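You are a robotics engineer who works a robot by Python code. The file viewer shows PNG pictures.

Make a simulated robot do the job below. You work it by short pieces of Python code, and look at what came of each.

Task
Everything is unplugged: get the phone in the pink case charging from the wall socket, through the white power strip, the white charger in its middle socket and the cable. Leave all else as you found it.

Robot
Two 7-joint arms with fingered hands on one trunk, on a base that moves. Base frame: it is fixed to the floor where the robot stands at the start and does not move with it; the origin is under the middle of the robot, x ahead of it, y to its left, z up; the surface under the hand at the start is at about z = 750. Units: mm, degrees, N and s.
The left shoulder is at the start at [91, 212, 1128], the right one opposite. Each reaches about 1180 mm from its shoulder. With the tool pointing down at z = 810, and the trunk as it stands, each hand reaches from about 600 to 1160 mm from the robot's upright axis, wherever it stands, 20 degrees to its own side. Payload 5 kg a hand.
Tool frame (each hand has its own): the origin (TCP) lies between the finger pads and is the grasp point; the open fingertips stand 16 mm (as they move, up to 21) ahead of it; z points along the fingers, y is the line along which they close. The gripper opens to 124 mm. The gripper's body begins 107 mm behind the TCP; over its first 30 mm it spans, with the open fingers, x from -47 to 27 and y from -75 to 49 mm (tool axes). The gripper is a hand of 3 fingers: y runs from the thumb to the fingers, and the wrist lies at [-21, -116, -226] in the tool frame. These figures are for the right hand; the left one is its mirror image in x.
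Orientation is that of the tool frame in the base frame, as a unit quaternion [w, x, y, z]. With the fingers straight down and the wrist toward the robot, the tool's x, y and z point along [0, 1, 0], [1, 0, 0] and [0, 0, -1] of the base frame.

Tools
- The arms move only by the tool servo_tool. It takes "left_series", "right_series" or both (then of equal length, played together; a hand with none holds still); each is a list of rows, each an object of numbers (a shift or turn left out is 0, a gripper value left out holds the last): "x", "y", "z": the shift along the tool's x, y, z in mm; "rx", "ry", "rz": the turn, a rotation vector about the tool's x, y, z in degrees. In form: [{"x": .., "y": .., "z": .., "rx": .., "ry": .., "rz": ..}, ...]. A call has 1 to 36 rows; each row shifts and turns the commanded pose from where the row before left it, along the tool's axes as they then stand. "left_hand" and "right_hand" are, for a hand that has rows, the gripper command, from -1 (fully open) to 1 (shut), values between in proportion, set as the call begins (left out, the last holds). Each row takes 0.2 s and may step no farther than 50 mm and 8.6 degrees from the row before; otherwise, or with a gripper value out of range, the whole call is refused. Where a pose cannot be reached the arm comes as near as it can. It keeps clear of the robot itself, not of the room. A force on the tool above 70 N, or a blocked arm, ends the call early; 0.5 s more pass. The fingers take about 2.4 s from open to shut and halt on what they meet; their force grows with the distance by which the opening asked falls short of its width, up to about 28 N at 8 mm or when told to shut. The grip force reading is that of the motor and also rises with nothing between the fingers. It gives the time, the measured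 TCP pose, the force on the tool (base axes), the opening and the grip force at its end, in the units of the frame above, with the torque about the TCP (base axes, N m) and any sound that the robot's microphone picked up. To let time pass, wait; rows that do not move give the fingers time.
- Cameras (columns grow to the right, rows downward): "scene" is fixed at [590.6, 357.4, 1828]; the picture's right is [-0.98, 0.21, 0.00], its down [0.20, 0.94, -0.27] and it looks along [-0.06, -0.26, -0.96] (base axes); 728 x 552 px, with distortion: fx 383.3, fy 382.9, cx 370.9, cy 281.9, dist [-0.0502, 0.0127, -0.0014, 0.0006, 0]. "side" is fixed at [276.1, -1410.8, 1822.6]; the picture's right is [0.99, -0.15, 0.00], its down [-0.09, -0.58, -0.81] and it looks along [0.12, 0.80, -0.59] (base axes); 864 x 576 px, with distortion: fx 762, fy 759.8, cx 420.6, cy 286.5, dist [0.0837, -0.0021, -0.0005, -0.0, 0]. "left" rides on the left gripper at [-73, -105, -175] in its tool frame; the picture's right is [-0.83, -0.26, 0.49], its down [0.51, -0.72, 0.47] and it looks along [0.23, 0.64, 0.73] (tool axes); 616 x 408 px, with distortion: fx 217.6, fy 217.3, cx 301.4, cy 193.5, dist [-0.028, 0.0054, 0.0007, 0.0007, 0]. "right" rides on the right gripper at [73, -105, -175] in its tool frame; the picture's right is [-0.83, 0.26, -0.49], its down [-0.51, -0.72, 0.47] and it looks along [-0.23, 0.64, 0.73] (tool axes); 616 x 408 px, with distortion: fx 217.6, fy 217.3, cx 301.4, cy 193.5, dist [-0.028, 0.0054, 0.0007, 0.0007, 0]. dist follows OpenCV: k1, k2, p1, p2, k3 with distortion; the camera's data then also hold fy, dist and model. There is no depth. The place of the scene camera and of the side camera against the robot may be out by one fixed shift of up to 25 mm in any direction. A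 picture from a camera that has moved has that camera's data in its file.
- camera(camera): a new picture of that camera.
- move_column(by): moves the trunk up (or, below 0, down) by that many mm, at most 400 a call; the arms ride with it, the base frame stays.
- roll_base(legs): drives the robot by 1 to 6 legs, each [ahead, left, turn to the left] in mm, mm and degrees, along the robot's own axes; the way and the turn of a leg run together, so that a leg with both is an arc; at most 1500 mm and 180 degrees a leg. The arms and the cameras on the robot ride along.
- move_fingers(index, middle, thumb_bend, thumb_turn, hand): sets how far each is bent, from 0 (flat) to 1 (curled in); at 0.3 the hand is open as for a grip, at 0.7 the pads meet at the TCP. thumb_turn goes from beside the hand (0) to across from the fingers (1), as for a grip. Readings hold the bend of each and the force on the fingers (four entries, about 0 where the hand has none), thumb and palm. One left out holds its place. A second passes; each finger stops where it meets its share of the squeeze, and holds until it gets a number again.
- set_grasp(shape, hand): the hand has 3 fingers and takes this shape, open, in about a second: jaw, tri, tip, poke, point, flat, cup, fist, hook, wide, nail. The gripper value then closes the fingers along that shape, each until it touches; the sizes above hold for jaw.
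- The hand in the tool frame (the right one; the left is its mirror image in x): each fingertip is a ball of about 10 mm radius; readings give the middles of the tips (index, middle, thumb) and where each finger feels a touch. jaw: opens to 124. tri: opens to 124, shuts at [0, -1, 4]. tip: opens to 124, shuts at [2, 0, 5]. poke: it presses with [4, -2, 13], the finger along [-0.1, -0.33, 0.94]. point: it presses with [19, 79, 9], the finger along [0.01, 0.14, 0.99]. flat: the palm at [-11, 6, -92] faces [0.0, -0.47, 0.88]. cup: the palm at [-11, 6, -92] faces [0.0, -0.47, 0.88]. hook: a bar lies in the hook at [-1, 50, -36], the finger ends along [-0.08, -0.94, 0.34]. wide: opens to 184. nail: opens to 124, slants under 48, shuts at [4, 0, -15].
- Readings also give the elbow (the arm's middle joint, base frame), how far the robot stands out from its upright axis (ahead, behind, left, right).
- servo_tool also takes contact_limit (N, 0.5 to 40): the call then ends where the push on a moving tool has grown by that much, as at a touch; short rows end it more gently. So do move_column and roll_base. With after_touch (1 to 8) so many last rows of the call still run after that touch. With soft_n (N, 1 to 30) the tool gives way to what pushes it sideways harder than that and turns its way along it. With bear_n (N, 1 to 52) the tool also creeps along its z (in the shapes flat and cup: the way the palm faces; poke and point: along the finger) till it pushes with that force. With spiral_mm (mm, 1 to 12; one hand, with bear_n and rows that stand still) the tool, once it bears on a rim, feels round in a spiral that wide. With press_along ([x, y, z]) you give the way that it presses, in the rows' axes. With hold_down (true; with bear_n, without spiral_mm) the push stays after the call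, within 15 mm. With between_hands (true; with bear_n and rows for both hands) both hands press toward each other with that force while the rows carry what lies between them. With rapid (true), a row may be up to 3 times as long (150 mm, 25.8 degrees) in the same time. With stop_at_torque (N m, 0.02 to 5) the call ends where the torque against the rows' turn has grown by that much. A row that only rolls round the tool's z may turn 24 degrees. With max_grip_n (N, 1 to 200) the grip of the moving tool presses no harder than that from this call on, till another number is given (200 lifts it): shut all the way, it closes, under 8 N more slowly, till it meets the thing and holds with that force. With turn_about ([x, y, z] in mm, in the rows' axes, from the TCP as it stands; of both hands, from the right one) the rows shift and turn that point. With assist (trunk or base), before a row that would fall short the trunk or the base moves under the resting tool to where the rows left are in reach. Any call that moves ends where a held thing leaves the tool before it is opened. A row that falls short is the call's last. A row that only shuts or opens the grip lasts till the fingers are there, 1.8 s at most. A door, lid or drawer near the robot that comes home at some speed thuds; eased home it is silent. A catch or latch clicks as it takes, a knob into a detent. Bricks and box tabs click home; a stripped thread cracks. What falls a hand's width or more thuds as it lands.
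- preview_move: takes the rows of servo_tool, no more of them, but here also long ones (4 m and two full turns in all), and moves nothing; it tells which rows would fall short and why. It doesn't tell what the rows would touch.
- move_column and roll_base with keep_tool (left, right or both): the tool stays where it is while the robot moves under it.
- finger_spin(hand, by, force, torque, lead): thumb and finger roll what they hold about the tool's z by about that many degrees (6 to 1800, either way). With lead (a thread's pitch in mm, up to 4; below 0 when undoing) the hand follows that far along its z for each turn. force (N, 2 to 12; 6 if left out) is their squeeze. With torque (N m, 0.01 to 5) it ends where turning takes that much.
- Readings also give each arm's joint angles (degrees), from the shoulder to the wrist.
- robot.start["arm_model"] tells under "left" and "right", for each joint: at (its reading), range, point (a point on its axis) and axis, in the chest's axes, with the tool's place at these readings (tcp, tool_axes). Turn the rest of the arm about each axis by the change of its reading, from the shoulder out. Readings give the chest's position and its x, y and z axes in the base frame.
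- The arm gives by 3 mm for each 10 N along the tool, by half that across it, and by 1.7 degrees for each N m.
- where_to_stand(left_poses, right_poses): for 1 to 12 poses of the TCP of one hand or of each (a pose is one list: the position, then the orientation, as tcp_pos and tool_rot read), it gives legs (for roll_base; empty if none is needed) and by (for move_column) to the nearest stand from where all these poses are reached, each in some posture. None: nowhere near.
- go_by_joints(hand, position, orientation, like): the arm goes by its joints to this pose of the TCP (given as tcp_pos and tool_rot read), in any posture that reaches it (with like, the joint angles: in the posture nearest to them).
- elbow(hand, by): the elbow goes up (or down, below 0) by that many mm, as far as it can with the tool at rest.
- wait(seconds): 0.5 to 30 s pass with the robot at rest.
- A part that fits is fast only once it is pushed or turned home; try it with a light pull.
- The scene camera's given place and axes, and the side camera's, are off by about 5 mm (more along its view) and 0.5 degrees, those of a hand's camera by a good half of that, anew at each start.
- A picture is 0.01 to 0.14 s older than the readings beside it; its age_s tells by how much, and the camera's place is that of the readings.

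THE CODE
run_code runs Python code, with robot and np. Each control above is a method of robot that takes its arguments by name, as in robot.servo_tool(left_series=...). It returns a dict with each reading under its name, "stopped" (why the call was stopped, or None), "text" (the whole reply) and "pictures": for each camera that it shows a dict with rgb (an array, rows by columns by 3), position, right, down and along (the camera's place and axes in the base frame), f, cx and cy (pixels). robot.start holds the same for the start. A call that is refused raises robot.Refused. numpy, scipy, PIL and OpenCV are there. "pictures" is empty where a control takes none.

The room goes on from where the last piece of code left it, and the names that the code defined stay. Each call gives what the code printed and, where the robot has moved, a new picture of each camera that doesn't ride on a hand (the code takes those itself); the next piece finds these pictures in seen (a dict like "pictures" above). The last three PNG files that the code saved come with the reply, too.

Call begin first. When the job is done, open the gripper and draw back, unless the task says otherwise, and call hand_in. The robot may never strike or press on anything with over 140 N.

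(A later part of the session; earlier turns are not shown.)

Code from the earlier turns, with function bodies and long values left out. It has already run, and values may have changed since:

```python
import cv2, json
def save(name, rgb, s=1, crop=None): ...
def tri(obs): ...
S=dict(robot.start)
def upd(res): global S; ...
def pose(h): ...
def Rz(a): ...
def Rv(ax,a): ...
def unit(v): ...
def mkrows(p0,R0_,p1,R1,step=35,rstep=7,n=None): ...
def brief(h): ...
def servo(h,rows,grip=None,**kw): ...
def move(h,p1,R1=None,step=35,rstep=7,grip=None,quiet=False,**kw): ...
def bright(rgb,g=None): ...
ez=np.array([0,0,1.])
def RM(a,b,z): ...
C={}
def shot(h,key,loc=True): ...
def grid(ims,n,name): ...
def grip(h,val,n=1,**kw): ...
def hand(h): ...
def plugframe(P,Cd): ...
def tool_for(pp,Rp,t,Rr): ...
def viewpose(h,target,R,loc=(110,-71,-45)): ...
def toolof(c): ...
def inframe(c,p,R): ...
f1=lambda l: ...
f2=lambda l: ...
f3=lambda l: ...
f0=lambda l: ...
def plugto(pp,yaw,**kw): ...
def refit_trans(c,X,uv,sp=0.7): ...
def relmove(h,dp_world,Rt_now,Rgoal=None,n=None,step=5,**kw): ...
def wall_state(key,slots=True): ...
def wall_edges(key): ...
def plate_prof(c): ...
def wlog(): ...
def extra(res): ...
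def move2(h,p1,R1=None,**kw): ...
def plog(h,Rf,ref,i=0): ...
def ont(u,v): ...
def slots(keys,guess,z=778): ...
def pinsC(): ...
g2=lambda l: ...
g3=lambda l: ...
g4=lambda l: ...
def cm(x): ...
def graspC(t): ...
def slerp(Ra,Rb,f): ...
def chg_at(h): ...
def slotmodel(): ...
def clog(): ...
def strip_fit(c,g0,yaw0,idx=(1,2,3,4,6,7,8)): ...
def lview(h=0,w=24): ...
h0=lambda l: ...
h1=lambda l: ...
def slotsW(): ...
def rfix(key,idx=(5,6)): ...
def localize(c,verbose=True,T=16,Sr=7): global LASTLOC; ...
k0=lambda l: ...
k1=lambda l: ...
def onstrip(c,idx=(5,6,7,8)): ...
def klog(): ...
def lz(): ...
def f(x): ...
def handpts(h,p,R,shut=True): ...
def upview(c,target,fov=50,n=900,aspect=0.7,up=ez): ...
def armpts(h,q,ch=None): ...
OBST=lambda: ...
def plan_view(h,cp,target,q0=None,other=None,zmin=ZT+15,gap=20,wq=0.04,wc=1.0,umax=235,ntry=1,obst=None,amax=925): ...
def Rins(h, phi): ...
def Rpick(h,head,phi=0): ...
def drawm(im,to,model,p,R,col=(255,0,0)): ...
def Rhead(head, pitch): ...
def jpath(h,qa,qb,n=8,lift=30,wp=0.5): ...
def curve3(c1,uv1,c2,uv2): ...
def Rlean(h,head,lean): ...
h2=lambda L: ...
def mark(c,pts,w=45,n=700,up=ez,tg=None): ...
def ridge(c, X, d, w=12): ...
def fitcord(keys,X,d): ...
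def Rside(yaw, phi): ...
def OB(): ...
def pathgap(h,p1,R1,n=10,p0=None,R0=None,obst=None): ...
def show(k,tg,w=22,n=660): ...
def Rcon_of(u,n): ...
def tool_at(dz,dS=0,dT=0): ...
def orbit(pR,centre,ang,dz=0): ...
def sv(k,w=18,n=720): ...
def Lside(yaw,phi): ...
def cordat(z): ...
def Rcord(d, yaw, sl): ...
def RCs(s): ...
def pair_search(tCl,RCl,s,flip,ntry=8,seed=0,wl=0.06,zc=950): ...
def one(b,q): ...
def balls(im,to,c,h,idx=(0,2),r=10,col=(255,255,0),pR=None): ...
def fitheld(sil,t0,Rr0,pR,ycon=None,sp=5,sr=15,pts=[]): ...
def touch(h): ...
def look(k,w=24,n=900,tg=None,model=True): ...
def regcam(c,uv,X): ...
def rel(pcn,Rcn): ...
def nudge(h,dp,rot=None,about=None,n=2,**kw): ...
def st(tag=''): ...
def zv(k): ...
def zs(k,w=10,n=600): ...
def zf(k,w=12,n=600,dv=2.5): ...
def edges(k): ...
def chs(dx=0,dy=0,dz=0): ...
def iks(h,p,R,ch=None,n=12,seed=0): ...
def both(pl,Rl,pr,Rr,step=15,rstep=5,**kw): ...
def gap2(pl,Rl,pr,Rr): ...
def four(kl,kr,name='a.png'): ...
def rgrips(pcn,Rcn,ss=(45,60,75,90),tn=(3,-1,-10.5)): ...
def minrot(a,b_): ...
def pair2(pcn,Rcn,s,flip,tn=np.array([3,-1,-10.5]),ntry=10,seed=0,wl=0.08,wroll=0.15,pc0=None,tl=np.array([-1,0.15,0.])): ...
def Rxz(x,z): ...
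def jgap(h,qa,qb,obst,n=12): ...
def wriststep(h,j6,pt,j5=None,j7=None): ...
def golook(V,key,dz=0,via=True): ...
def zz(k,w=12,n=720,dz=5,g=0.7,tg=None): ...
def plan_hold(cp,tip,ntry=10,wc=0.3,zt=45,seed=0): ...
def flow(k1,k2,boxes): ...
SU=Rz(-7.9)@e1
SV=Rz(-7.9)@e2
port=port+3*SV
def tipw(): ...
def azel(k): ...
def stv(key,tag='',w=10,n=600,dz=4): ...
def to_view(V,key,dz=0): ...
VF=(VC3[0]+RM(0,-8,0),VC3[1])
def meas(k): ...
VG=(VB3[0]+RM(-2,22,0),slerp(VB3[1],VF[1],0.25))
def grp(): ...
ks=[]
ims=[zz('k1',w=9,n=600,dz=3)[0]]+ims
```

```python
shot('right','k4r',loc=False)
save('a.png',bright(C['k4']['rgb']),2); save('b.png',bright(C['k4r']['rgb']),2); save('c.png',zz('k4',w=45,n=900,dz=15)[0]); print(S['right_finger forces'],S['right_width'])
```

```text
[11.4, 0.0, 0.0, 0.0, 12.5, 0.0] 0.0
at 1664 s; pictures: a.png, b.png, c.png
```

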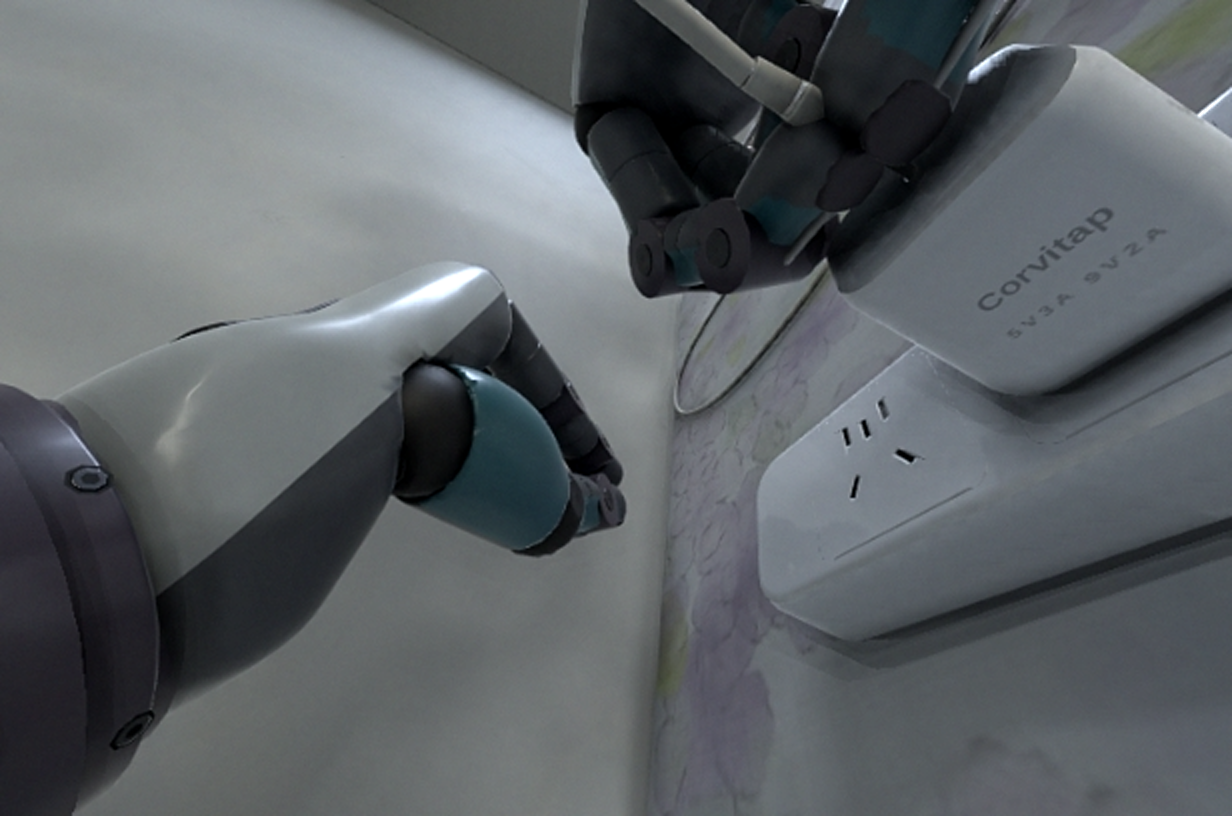

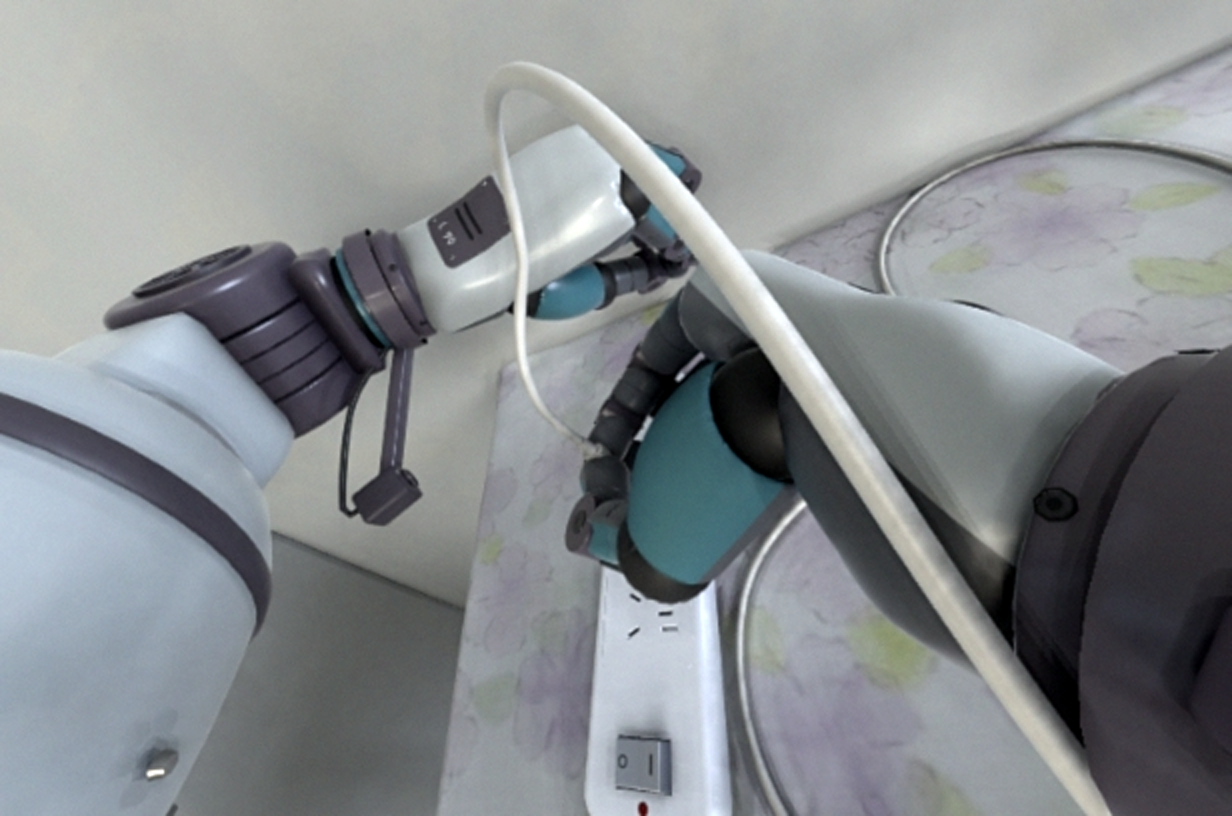

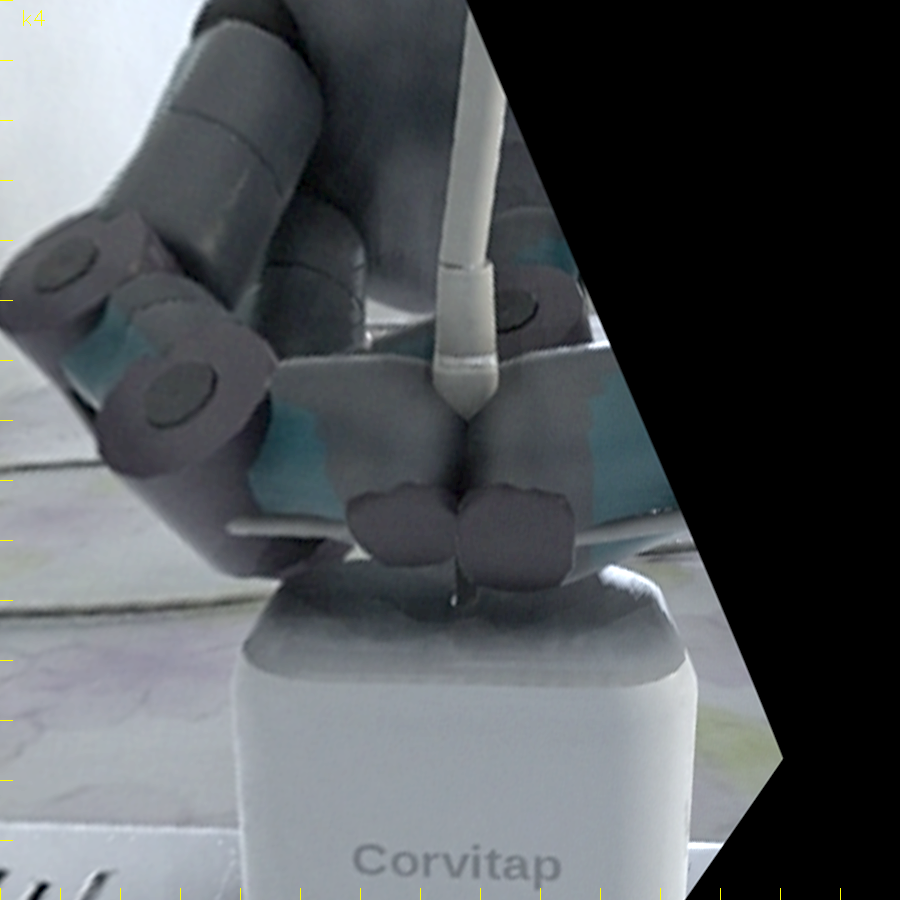

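```python
to_view(VF,'k5'); to_view(VG,'k6')
a=zz('k5',w=25,n=700,dz=12)[0]; b=stv('k6',w=25,n=700,dz=12); grid([a,b],2,'a.png'); save('b.png',zz('k6',w=10,n=720,dz=4)[0])
```

```text
path gap 49 zmin 795 amax 926 rot 53
k5 d 112 az 51.0 el 28.5
[ 57.  29. -45.  75.  55. -26. -37.]
path gap 46 zmin 788 amax 911 rot 21
k6 d 99 az 69.4 el 13.3
[ 42.  20. -25.  80.  29. -20. -18.]
k6  dS 0.3 dV 9.8 dz -6.2 F S -1.1 V -0.4 z 3.0 ['right_touch: [[7.0, -0.6, -10.8], -, [6.6, -5.1, -12.0]]'] [8.5, 4.4, -14.7] [4.3, -10.5, -17.1]
at 1679 s; pictures: scene, side, a.png, b.png
```

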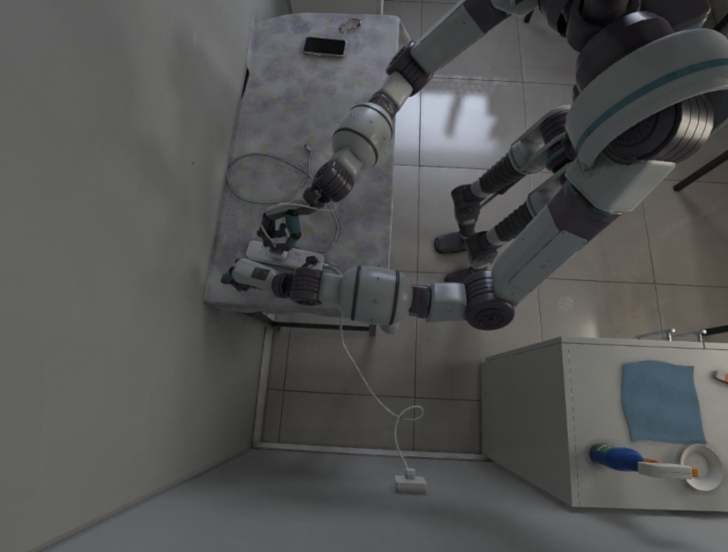

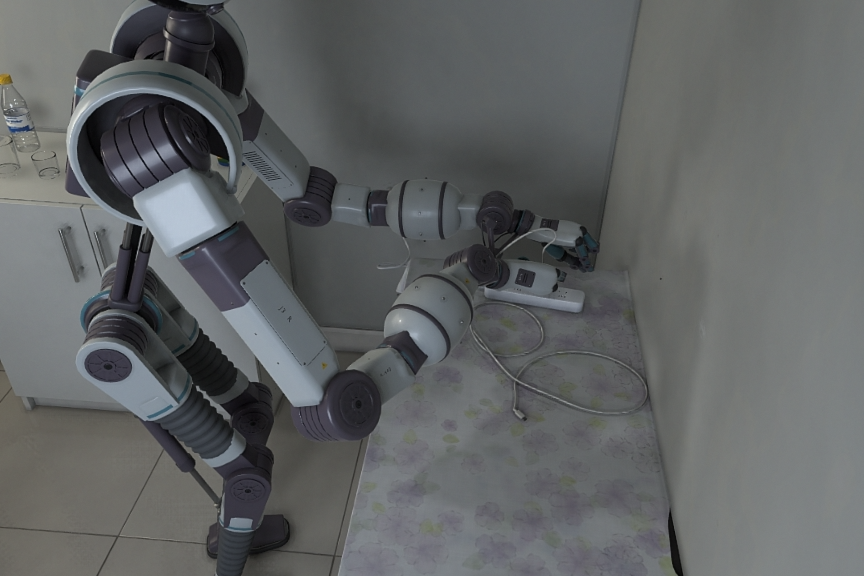

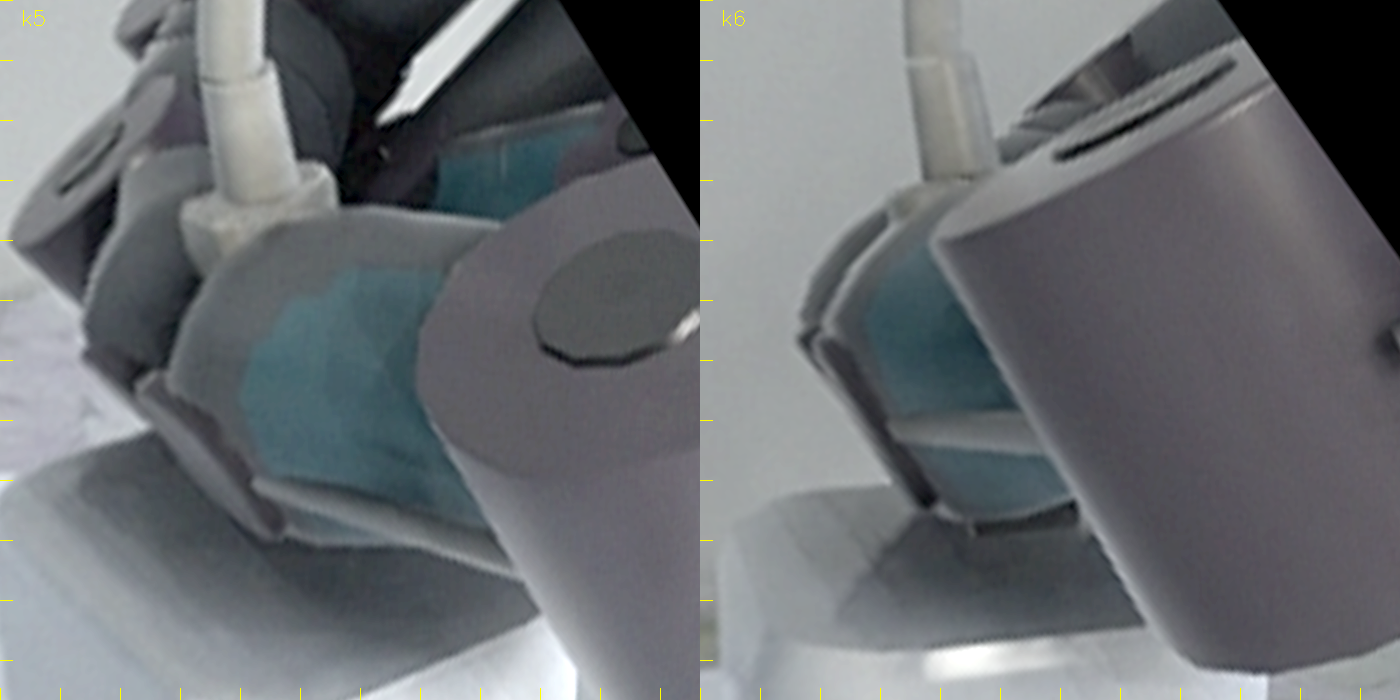

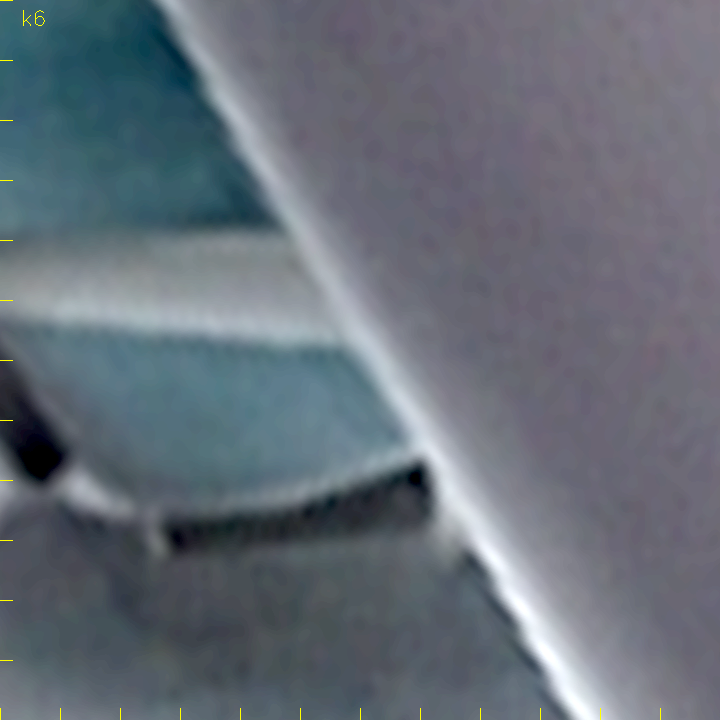

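```python
ims=[zz(k,w=30,n=600,dz=40)[0] for k in ['k4','k5','k6']]; grid(ims,3,'a.png')
```

```text
at 1679 s; pictures: a.png
```

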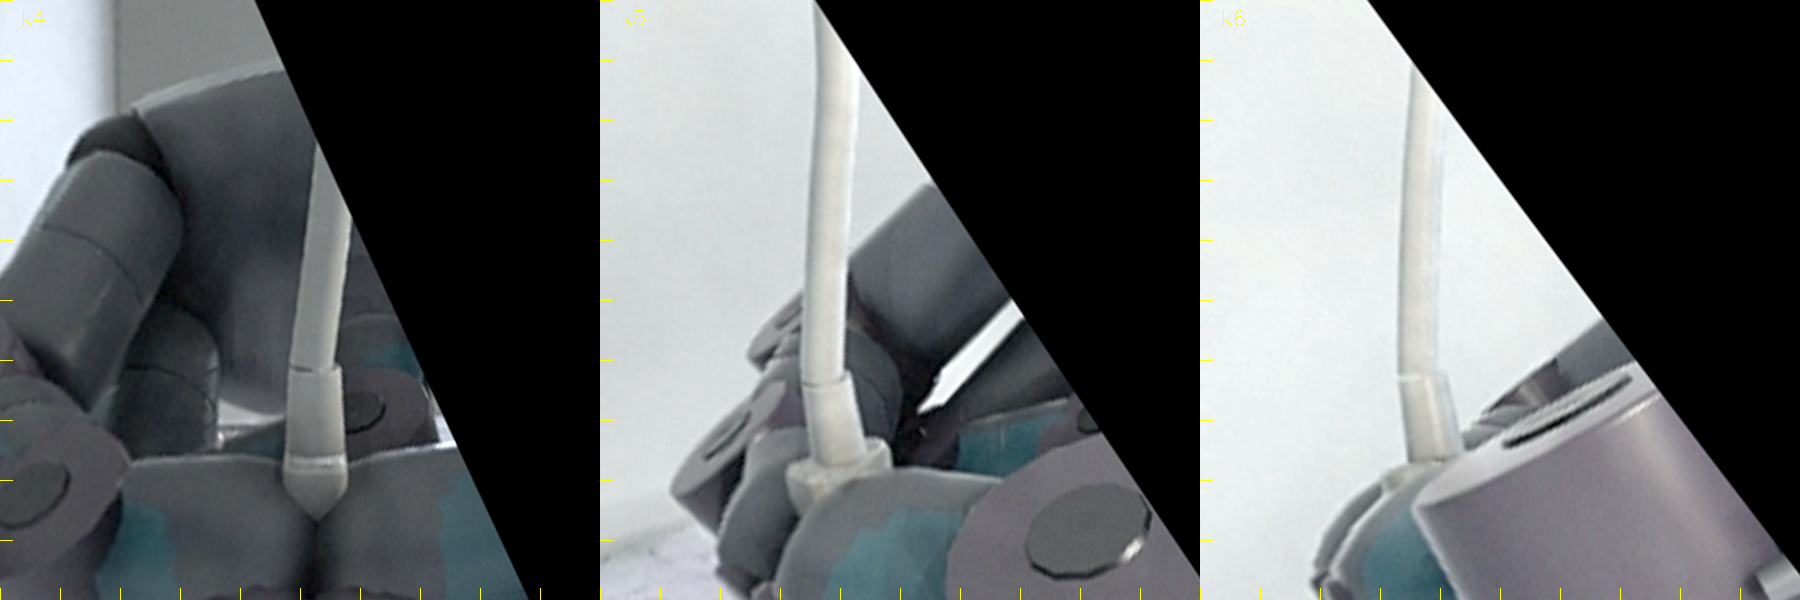

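```python
def SVz(X): d=np.array(X)-port; return np.array([d@SU,d@SV,d[2]]).round(1)
def tz(pts,w=30,n=600,dz=40):
    obs=[(C[k],*one(zz(k,w=w,n=n,dz=dz)[2],q)) for k,q in pts.items()]
    X,r=tri(obs); print(SVz(X),r.round(2)); return X
Xr=tz({'k4':(314,366),'k5':(225,379),'k6':(223,374)})
Xc=tz({'k4':(330,215),'k5':(232,230),'k6':(221,225)})
Xt=tz({'k4':(460,598),'k6':(450,760)},w=45,n=900,dz=15) if False else None
o1=(C['k4'],*one(zz('k4',w=45,n=900,dz=15)[2],(465,592))); o2=(C['k6'],*one(zz('k6',w=10,n=720,dz=4)[2],(300,530)))
Xt,r=tri([o1,o2]); print('tip',SVz(Xt),r)
pr,Rr=pose('right'); print('R tips',[SVz(pr+Rr@np.array(t)) for t in S['right_fingertips']], 'tcp',SVz(pr), 'Raxes',(np.stack([SU,SV,ez])@Rr).round(2))
def Lp(az,phi): # left hand: fingers toward -V turned by az about z, slant phi from vertical, x down-ish
    z=Rz(az)@(-SV)*np.sin(np.radians(phi))-ez*np.cos(np.radians(phi)); y=Rz(az)@SU; return np.stack([np.cross(y,z),y,z],1)
print(Lp(0,80).round(2))
qn=np.array(S['left_joint angles'])
for az in [0,20,40,60]:
    for phi in [90,75,60]:
        R=Lp(az,phi); p=Xr+7*ez-R@np.array([-1.5,-0.5,2.8])
        o=iks('left',p,R,n=8)
        o.sort(key=lambda a:np.abs(a[1]-qn).max())
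        P,r=handpts('left',p,R); _,_,P2,r2=armpts('right',np.array(S['right_joint angles']))
        D=np.linalg.norm(P[1:,None]-P2[None,1:],axis=2)-r[1:,None]-r2[None,1:]
        print(az,phi,'zmin %.0f gap %.0f'%((P[:,2]-r).min(),D.min()),[(round(m),q.round()) for m,q in o[:2]])
```

```text
[-0.9  8.8 33.1] [0.81 0.86 1.1 ]
[-2.4  9.4 47.1] [0.5  0.6  0.85]
tip [-1.6  2.2  0.2] [0.51 0.51]
R tips [array([ 7. ,  6.5, 16.1]), array([-10.5, -49.4,  28.9]), array([-8.6,  5.3, 15.4])] tcp [ 2.7 15.5  1.6] Raxes [[ 0.19  0.98  0.11]
 [ 0.5  -0.2   0.84]
 [ 0.84 -0.1  -0.53]]
[[ 0.06  0.93 -0.37]
 [ 0.16 -0.37 -0.91]
 [-0.98  0.   -0.17]]
0 90 zmin 792 gap 11 [(32, array([ 47.,   9.,   2.,  57.,  98., -81.,  -5.])), (20, array([ 50.,  -3.,  27.,  57.,  73., -95.,  -6.]))]
0 75 zmin 834 gap 14 [(37, array([ 46.,  14.,  -5.,  66.,  92., -76.,  -4.])), (21, array([ 48.,  -2.,  20.,  66.,  67., -92.,  -7.]))]
0 60 zmin 840 gap 16 [(42, array([ 46.,  19., -13.,  75.,  84., -70.,  -0.])), (51, array([ 50.,  28., -27.,  75.,  96., -60.,  -0.]))]
20 90 zmin 792 gap 0 [(13, array([ 39., -10.,  28.,  75.,  73., -79.,  -1.])), (31, array([ 34.,   8.,   2.,  75.,  97., -59.,   1.]))]
20 75 zmin 834 gap 4 [(17, array([ 37.,  -6.,  21.,  83.,  63., -76.,   2.])), (39, array([ 35.,  16.,  -6.,  83.,  86., -53.,   9.]))]
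20 60 zmin 840 gap 8 [(44, array([ 37.,  21., -13.,  90.,  71., -52.,  20.])), (54, array([ 43.,  35., -33.,  90.,  82., -36.,  26.]))]
40 90 zmin 792 gap -10 [(6, array([ 31., -17.,  27.,  88.,  69., -60.,   1.])), (28, array([ 25.,   5.,   1.,  88.,  89., -36.,   7.]))]
40 75 zmin 834 gap -4 [(10, array([ 29., -13.,  20.,  95.,  54., -59.,  10.])), (34, array([ 26.,  11.,  -5.,  95.,  64., -36.,  29.]))]
40 60 zmin 840 gap 1 [(12, array([ 29., -11.,  15., 101.,  36., -62.,  18.])), (2, array([ 33., -21.,  25., 101.,  32., -69.,   7.]))]
60 90 zmin 792 gap -15 [(23, array([ 19.,  -0.,  -2.,  95.,  69., -14.,  21.])), (2, array([ 22., -21.,  20.,  95.,  68., -35.,   1.]))]
60 75 zmin 834 gap -11 [(1, array([ 22., -22.,  18., 102.,  38., -40.,  19.])), (0, array([ 23., -23.,  19., 102.,  39., -41.,  17.]))]
60 60 zmin 840 gap -10 [(0, array([ 25., -23.,  16., 107.,  15., -49.,  28.])), (2, array([ 24., -21.,  13., 107.,  15., -49.,  32.]))]
at 1679 s; pictures: none, as the robot has not moved
```

```python
RL=Lp(0,75); tpin=np.array([-1.7,-1.2,3.2]); uc=unit(Xc-Xr)
Pp=Xr+9*uc-RL@tpin
pre=Pp-45*RL[:,2]+5*ez
pl,Rl=pose('left')
w1=pl+35*ez+RM(0,35,0)
pathgap('left',w1,Rl); pathgap('left',pre+RM(0,25,20),RL,p0=w1,R0=Rl); pathgap('left',pre,RL,p0=pre+RM(0,25,20),R0=RL)
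rows=mkrows(pl,Rl,w1,Rl,48,8.4)+mkrows(w1,Rl,pre+RM(0,25,20),RL,48,8.4)+mkrows(pre+RM(0,25,20),RL,pre,RL,48,8.4)+mkrows(pre,RL,Pp,RL,8,8.4)
print(len(rows)); print(robot.preview_move(left_series=rows)['text'])
```

```text
path gap 33 zmin 766 amax 890 rot 0
path gap 55 zmin 801 amax 890 rot 96
path gap 24 zmin 852 amax 825 rot 0
21
every row is in reach
left fingertips at the last pose, as now bent (base frame): [[759.0, -69.0, 866.0], [775.0, -6.0, 865.0], [745.0, -61.0, 862.0]]
at 1681 s; pictures: scene, side
```

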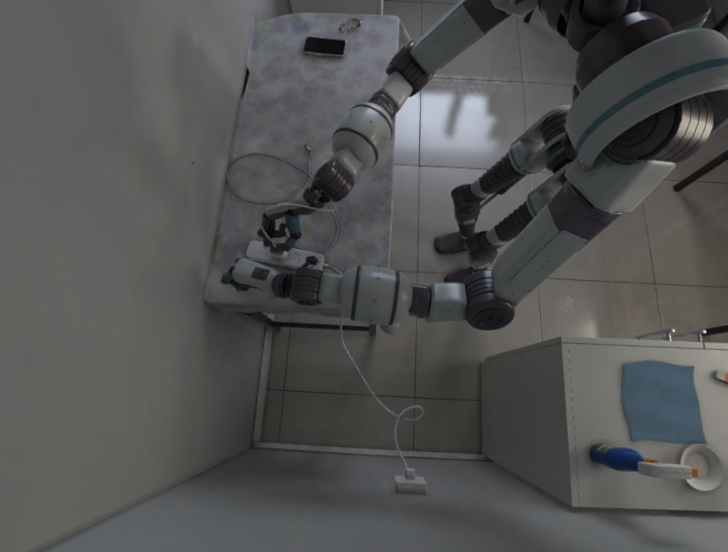

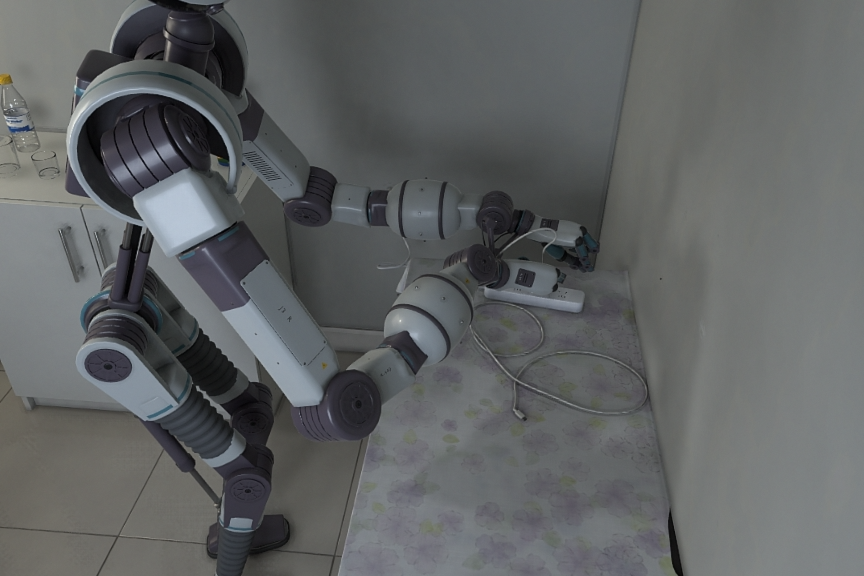

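```python
pl,Rl=pose('left')
rows=mkrows(pl,Rl,w1,Rl,25,8.4)+mkrows(w1,Rl,pre+RM(0,25,20),RL,40,7.5)+mkrows(pre+RM(0,25,20),RL,pre,RL,15,8.4)
servo('left',rows,0.66); move('left',pre,RL); shot('left','m0',loc=False); shot('right','m0r',loc=False)
print(S['left_fingertips'],S['right_fingertips'],touch('right'),S['right_ft_force'])
im,to,b_=zz('m0',w=50,n=900,dz=30)
for X in (Xr,Xc,Xt): cv2.circle(im,tuple(int(v) for v in to(X)[0]),4,(255,0,0),1)
save('a.png',im); save('b.png',bright(C['m0r']['rgb']),2)
```

```text
left t 1687.8 p [772.1 -21.  880. ] y [ 0.93 -0.38 -0.  ] z [-0.37 -0.89 -0.26] F [-0.8, 0.4, 0.0] w 20.7 g 0.1 J [51.7, 25.9, -23.2, 62.7, 111.5, -67.8, -6.3] el [309.0, 258.0, 964.7] stop None
   err [-0.32  0.27  0.16] 0.39
[[-1.4, 19.8, 5.1], [12.7, -4.3, -56.6], [-0.3, -22.3, 2.7]] [[7.1, 4.6, -15.2], [-12.3, -3.0, -70.5], [3.1, -9.9, -16.5]] ['right_touch: [[6.2, -0.6, -11.0], -, [4.4, -5.0, -12.9]]'] [-0.1, -0.1, 2.4]
at 1688 s; pictures: scene, side, a.png, b.png
```

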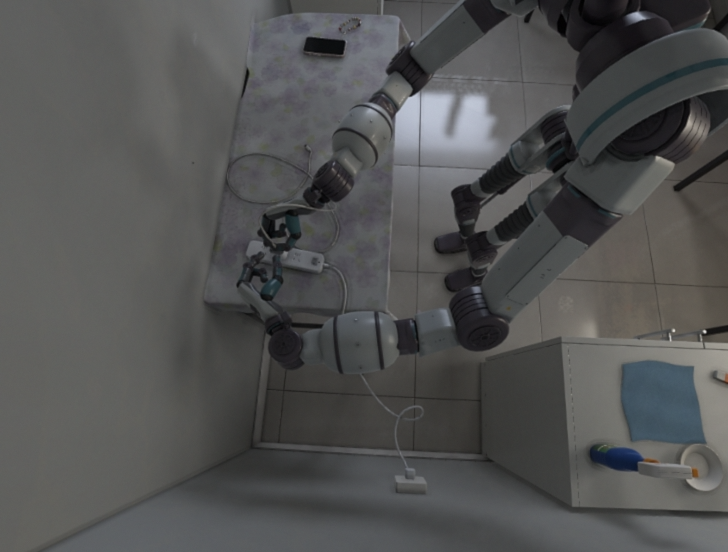

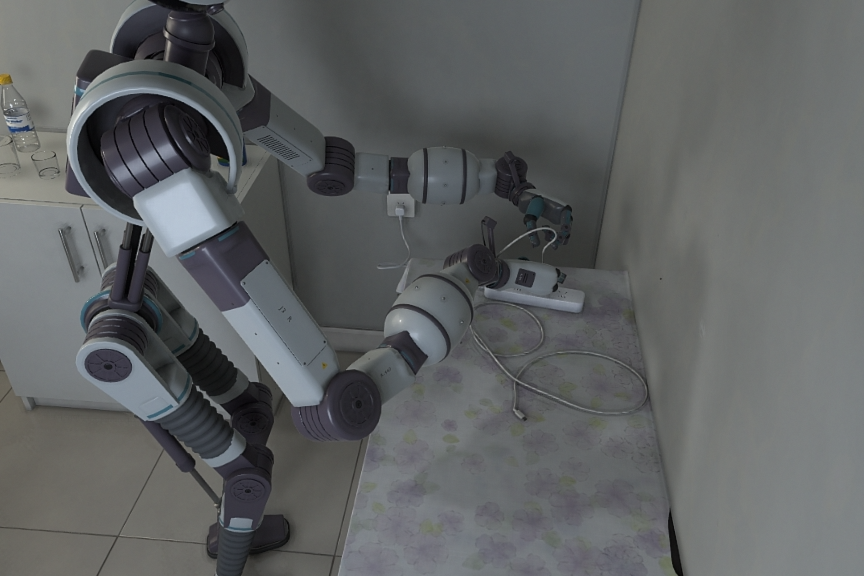

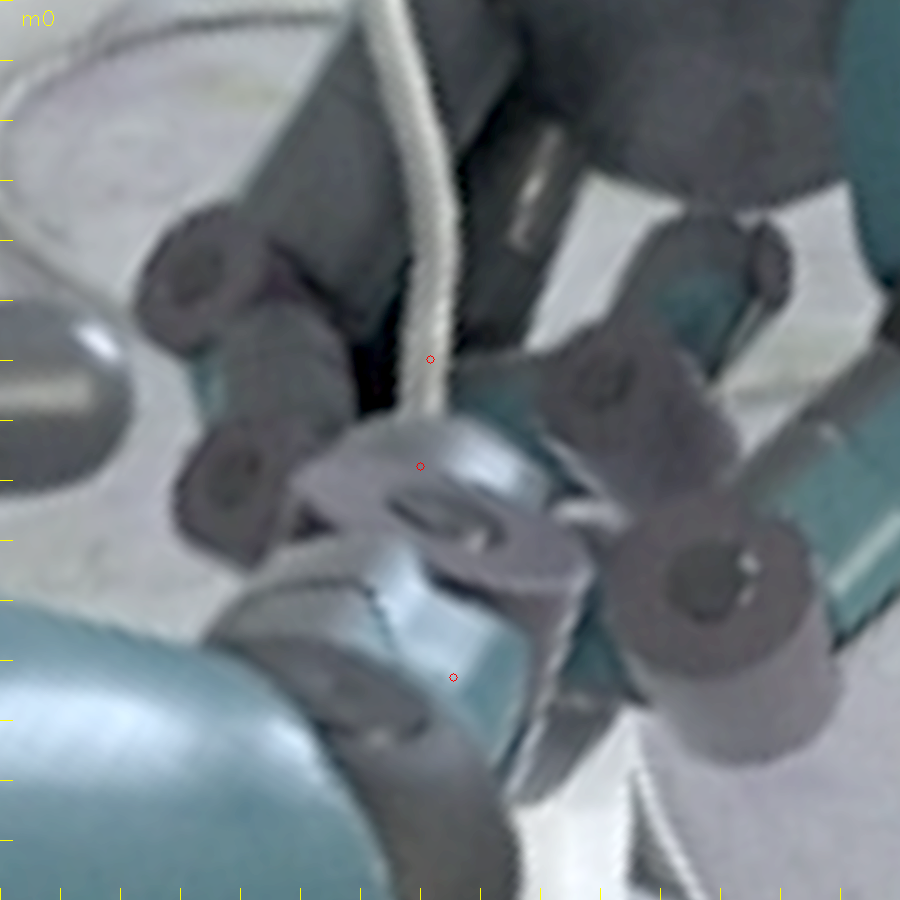

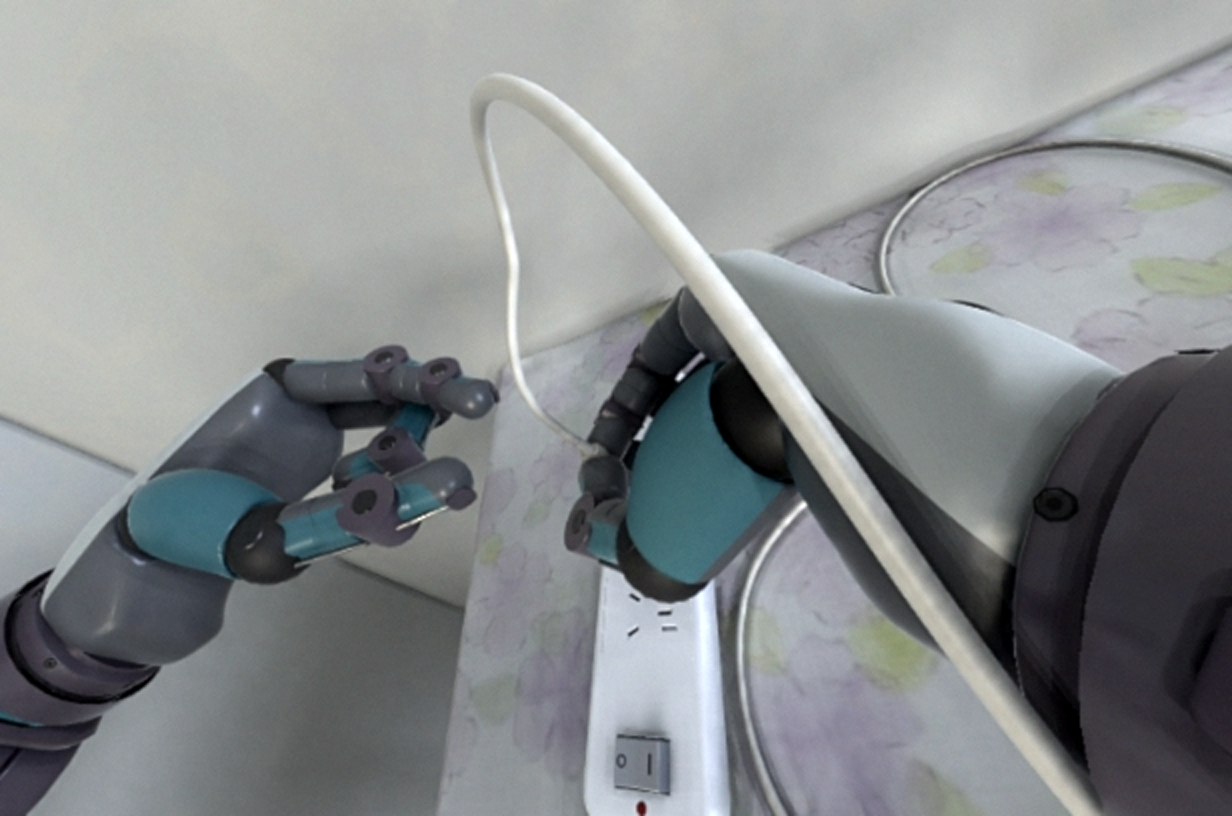

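```python
move('left',Pp+3*ez-12*RL[:,2],RL,step=12,quiet=True)
move('left',Pp+1*ez,RL,step=4,contact_limit=3); upd(robot.wait(seconds=0.5)); shot('left','m1',loc=False); shot('right','m1r',loc=False)
print(S['left_fingertips'],S['right_fingertips'],touch('right'),touch('left'),S['right_ft_force'],S['left_mean force'])
ims=[]
for k in ['m1','m1r']:
    im,to,b_=zz(k,w=40,n=800,dz=35)
    for X in (Xr,Xc,Xt): cv2.circle(im,tuple(int(v) for v in to(X)[0]),4,(255,0,0),1)
    pl,Rl=pose('left')
    for t in (S['left_fingertips'][0],S['left_fingertips'][2]): cv2.circle(im,tuple(int(v) for v in to(pl+Rl@np.array(t))[0]),4,(0,255,0),1)
    ims.append(im)
grid(ims,2,'a.png')
```

```text
left t 1690.7 p [754.4 -61.7 865.4] y [ 0.93 -0.38 -0.  ] z [-0.37 -0.89 -0.25] F [1.1, -0.1, 0.7] w 20.7 g 0.1 J [49.0, 24.4, -23.9, 66.6, 109.6, -64.5, -5.1] el [298.1, 248.3, 946.0] stop None
   err [-1.81 -0.1   1.21] 0.48
[[-1.4, 19.8, 5.1], [12.7, -4.3, -56.6], [-0.3, -22.3, 2.7]] [[7.1, 4.6, -15.2], [-12.3, -3.0, -70.5], [3.1, -9.9, -16.5]] ['right_touch: [[5.8, -0.6, -12.4], -, [5.5, -4.3, -12.6]]'] [] [-0.1, 0.1, 2.6] [-0.49, 0.24, 0.16]
at 1691 s; pictures: scene, side, a.png
```

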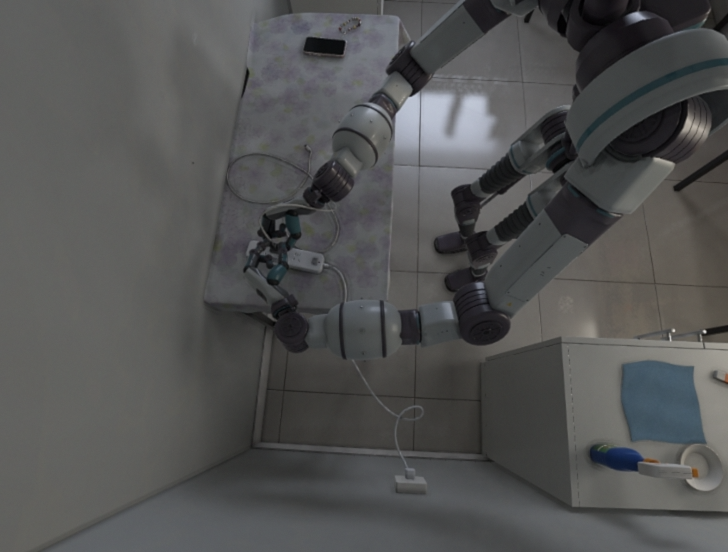

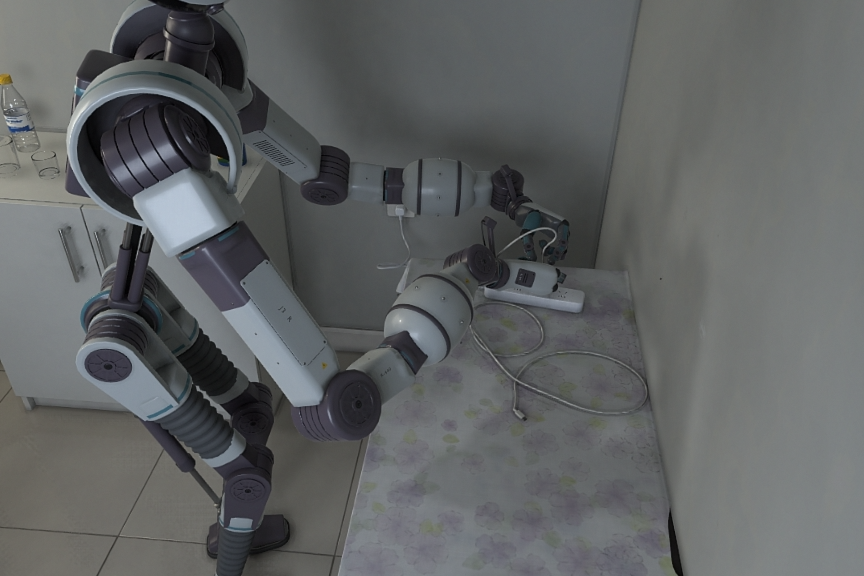

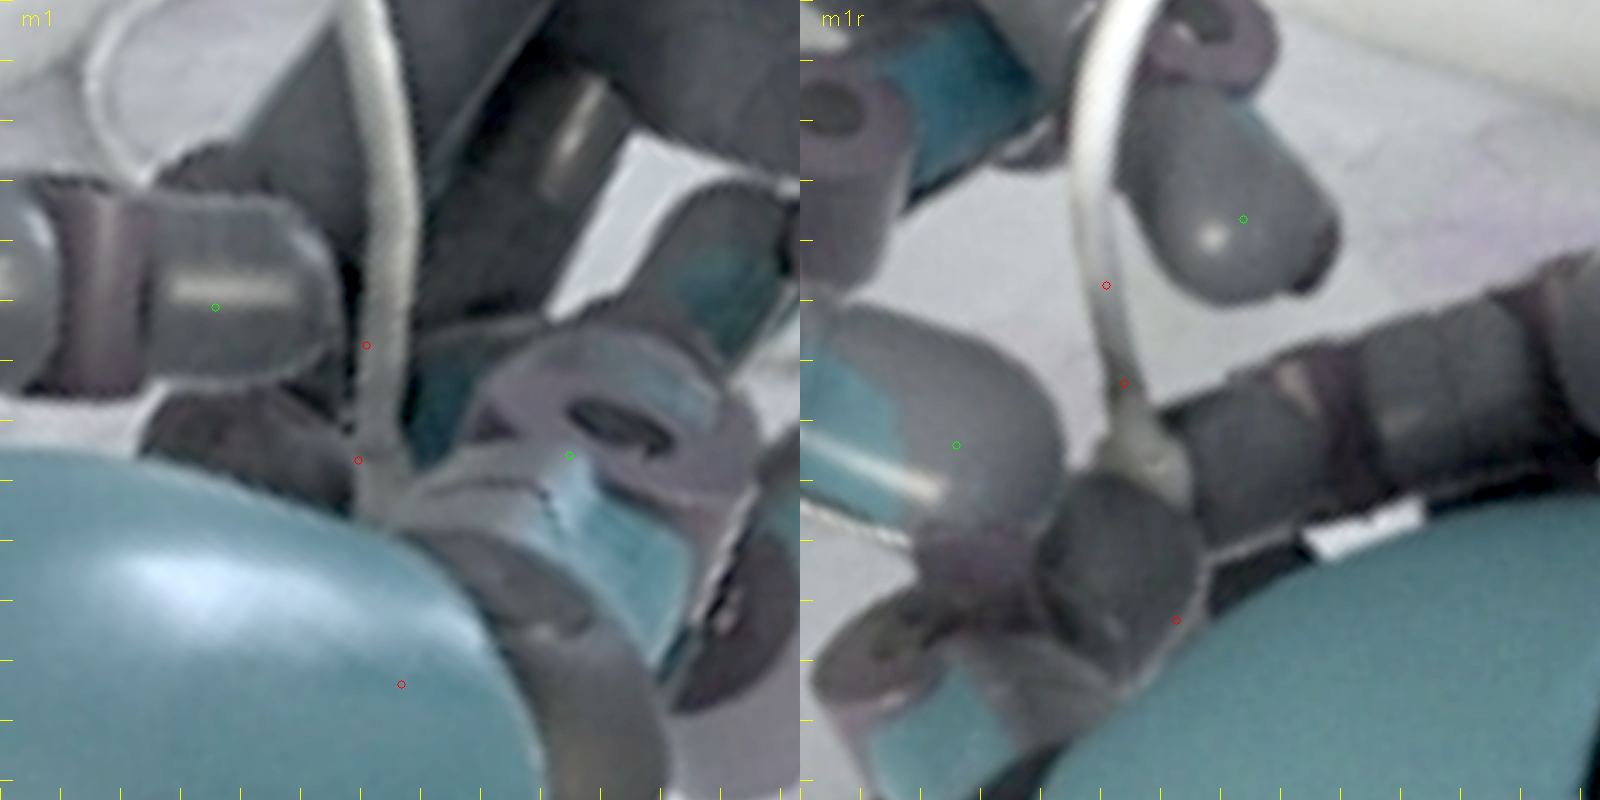

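```python
nudge('left',1.0*SU-1.2*SV-1.5*ez)
grip('left',1.0,n=6,max_grip_n=12); upd(robot.wait(seconds=0.5)); brief('left')
print(S['left_fingertips'],S['right_fingertips'],touch('right'),touch('left'),S['right_mean force'],S['left_mean force'],S['left_finger forces'])
def lr(key,w=40,n=800,dz=35):
    shot('left',key,loc=False); shot('right',key+'r',loc=False); return [zz(k,w=w,n=n,dz=dz)[0] for k in (key,key+'r')]
grid(lr('m2'),2,'a.png')
```

```text
left t 1694.8 p [755.2 -62.  863.2] y [ 0.93 -0.38 -0.  ] z [-0.37 -0.89 -0.25] F [0.6, -0.4, 0.3] w 0.1 g 12.2 J [49.0, 24.2, -23.9, 66.2, 109.6, -64.5, -5.4] el [297.3, 249.9, 948.6] stop None
[[-3.7, 5.2, 4.8], [13.3, -3.7, -70.6], [1.2, -8.3, 2.0]] [[7.1, 4.6, -15.2], [-12.3, -3.0, -70.5], [4.8, -10.4, -16.6]] ['right_touch: [[6.1, -0.3, -11.5], -, [4.2, -5.1, -12.9]]'] [] [-1.39, 0.47, 2.86] [0.27, -0.51, 0.39] [0.0, 0.0, 0.0, 0.0, 0.1, 0.0]
at 1695 s; pictures: scene, side, a.png
```

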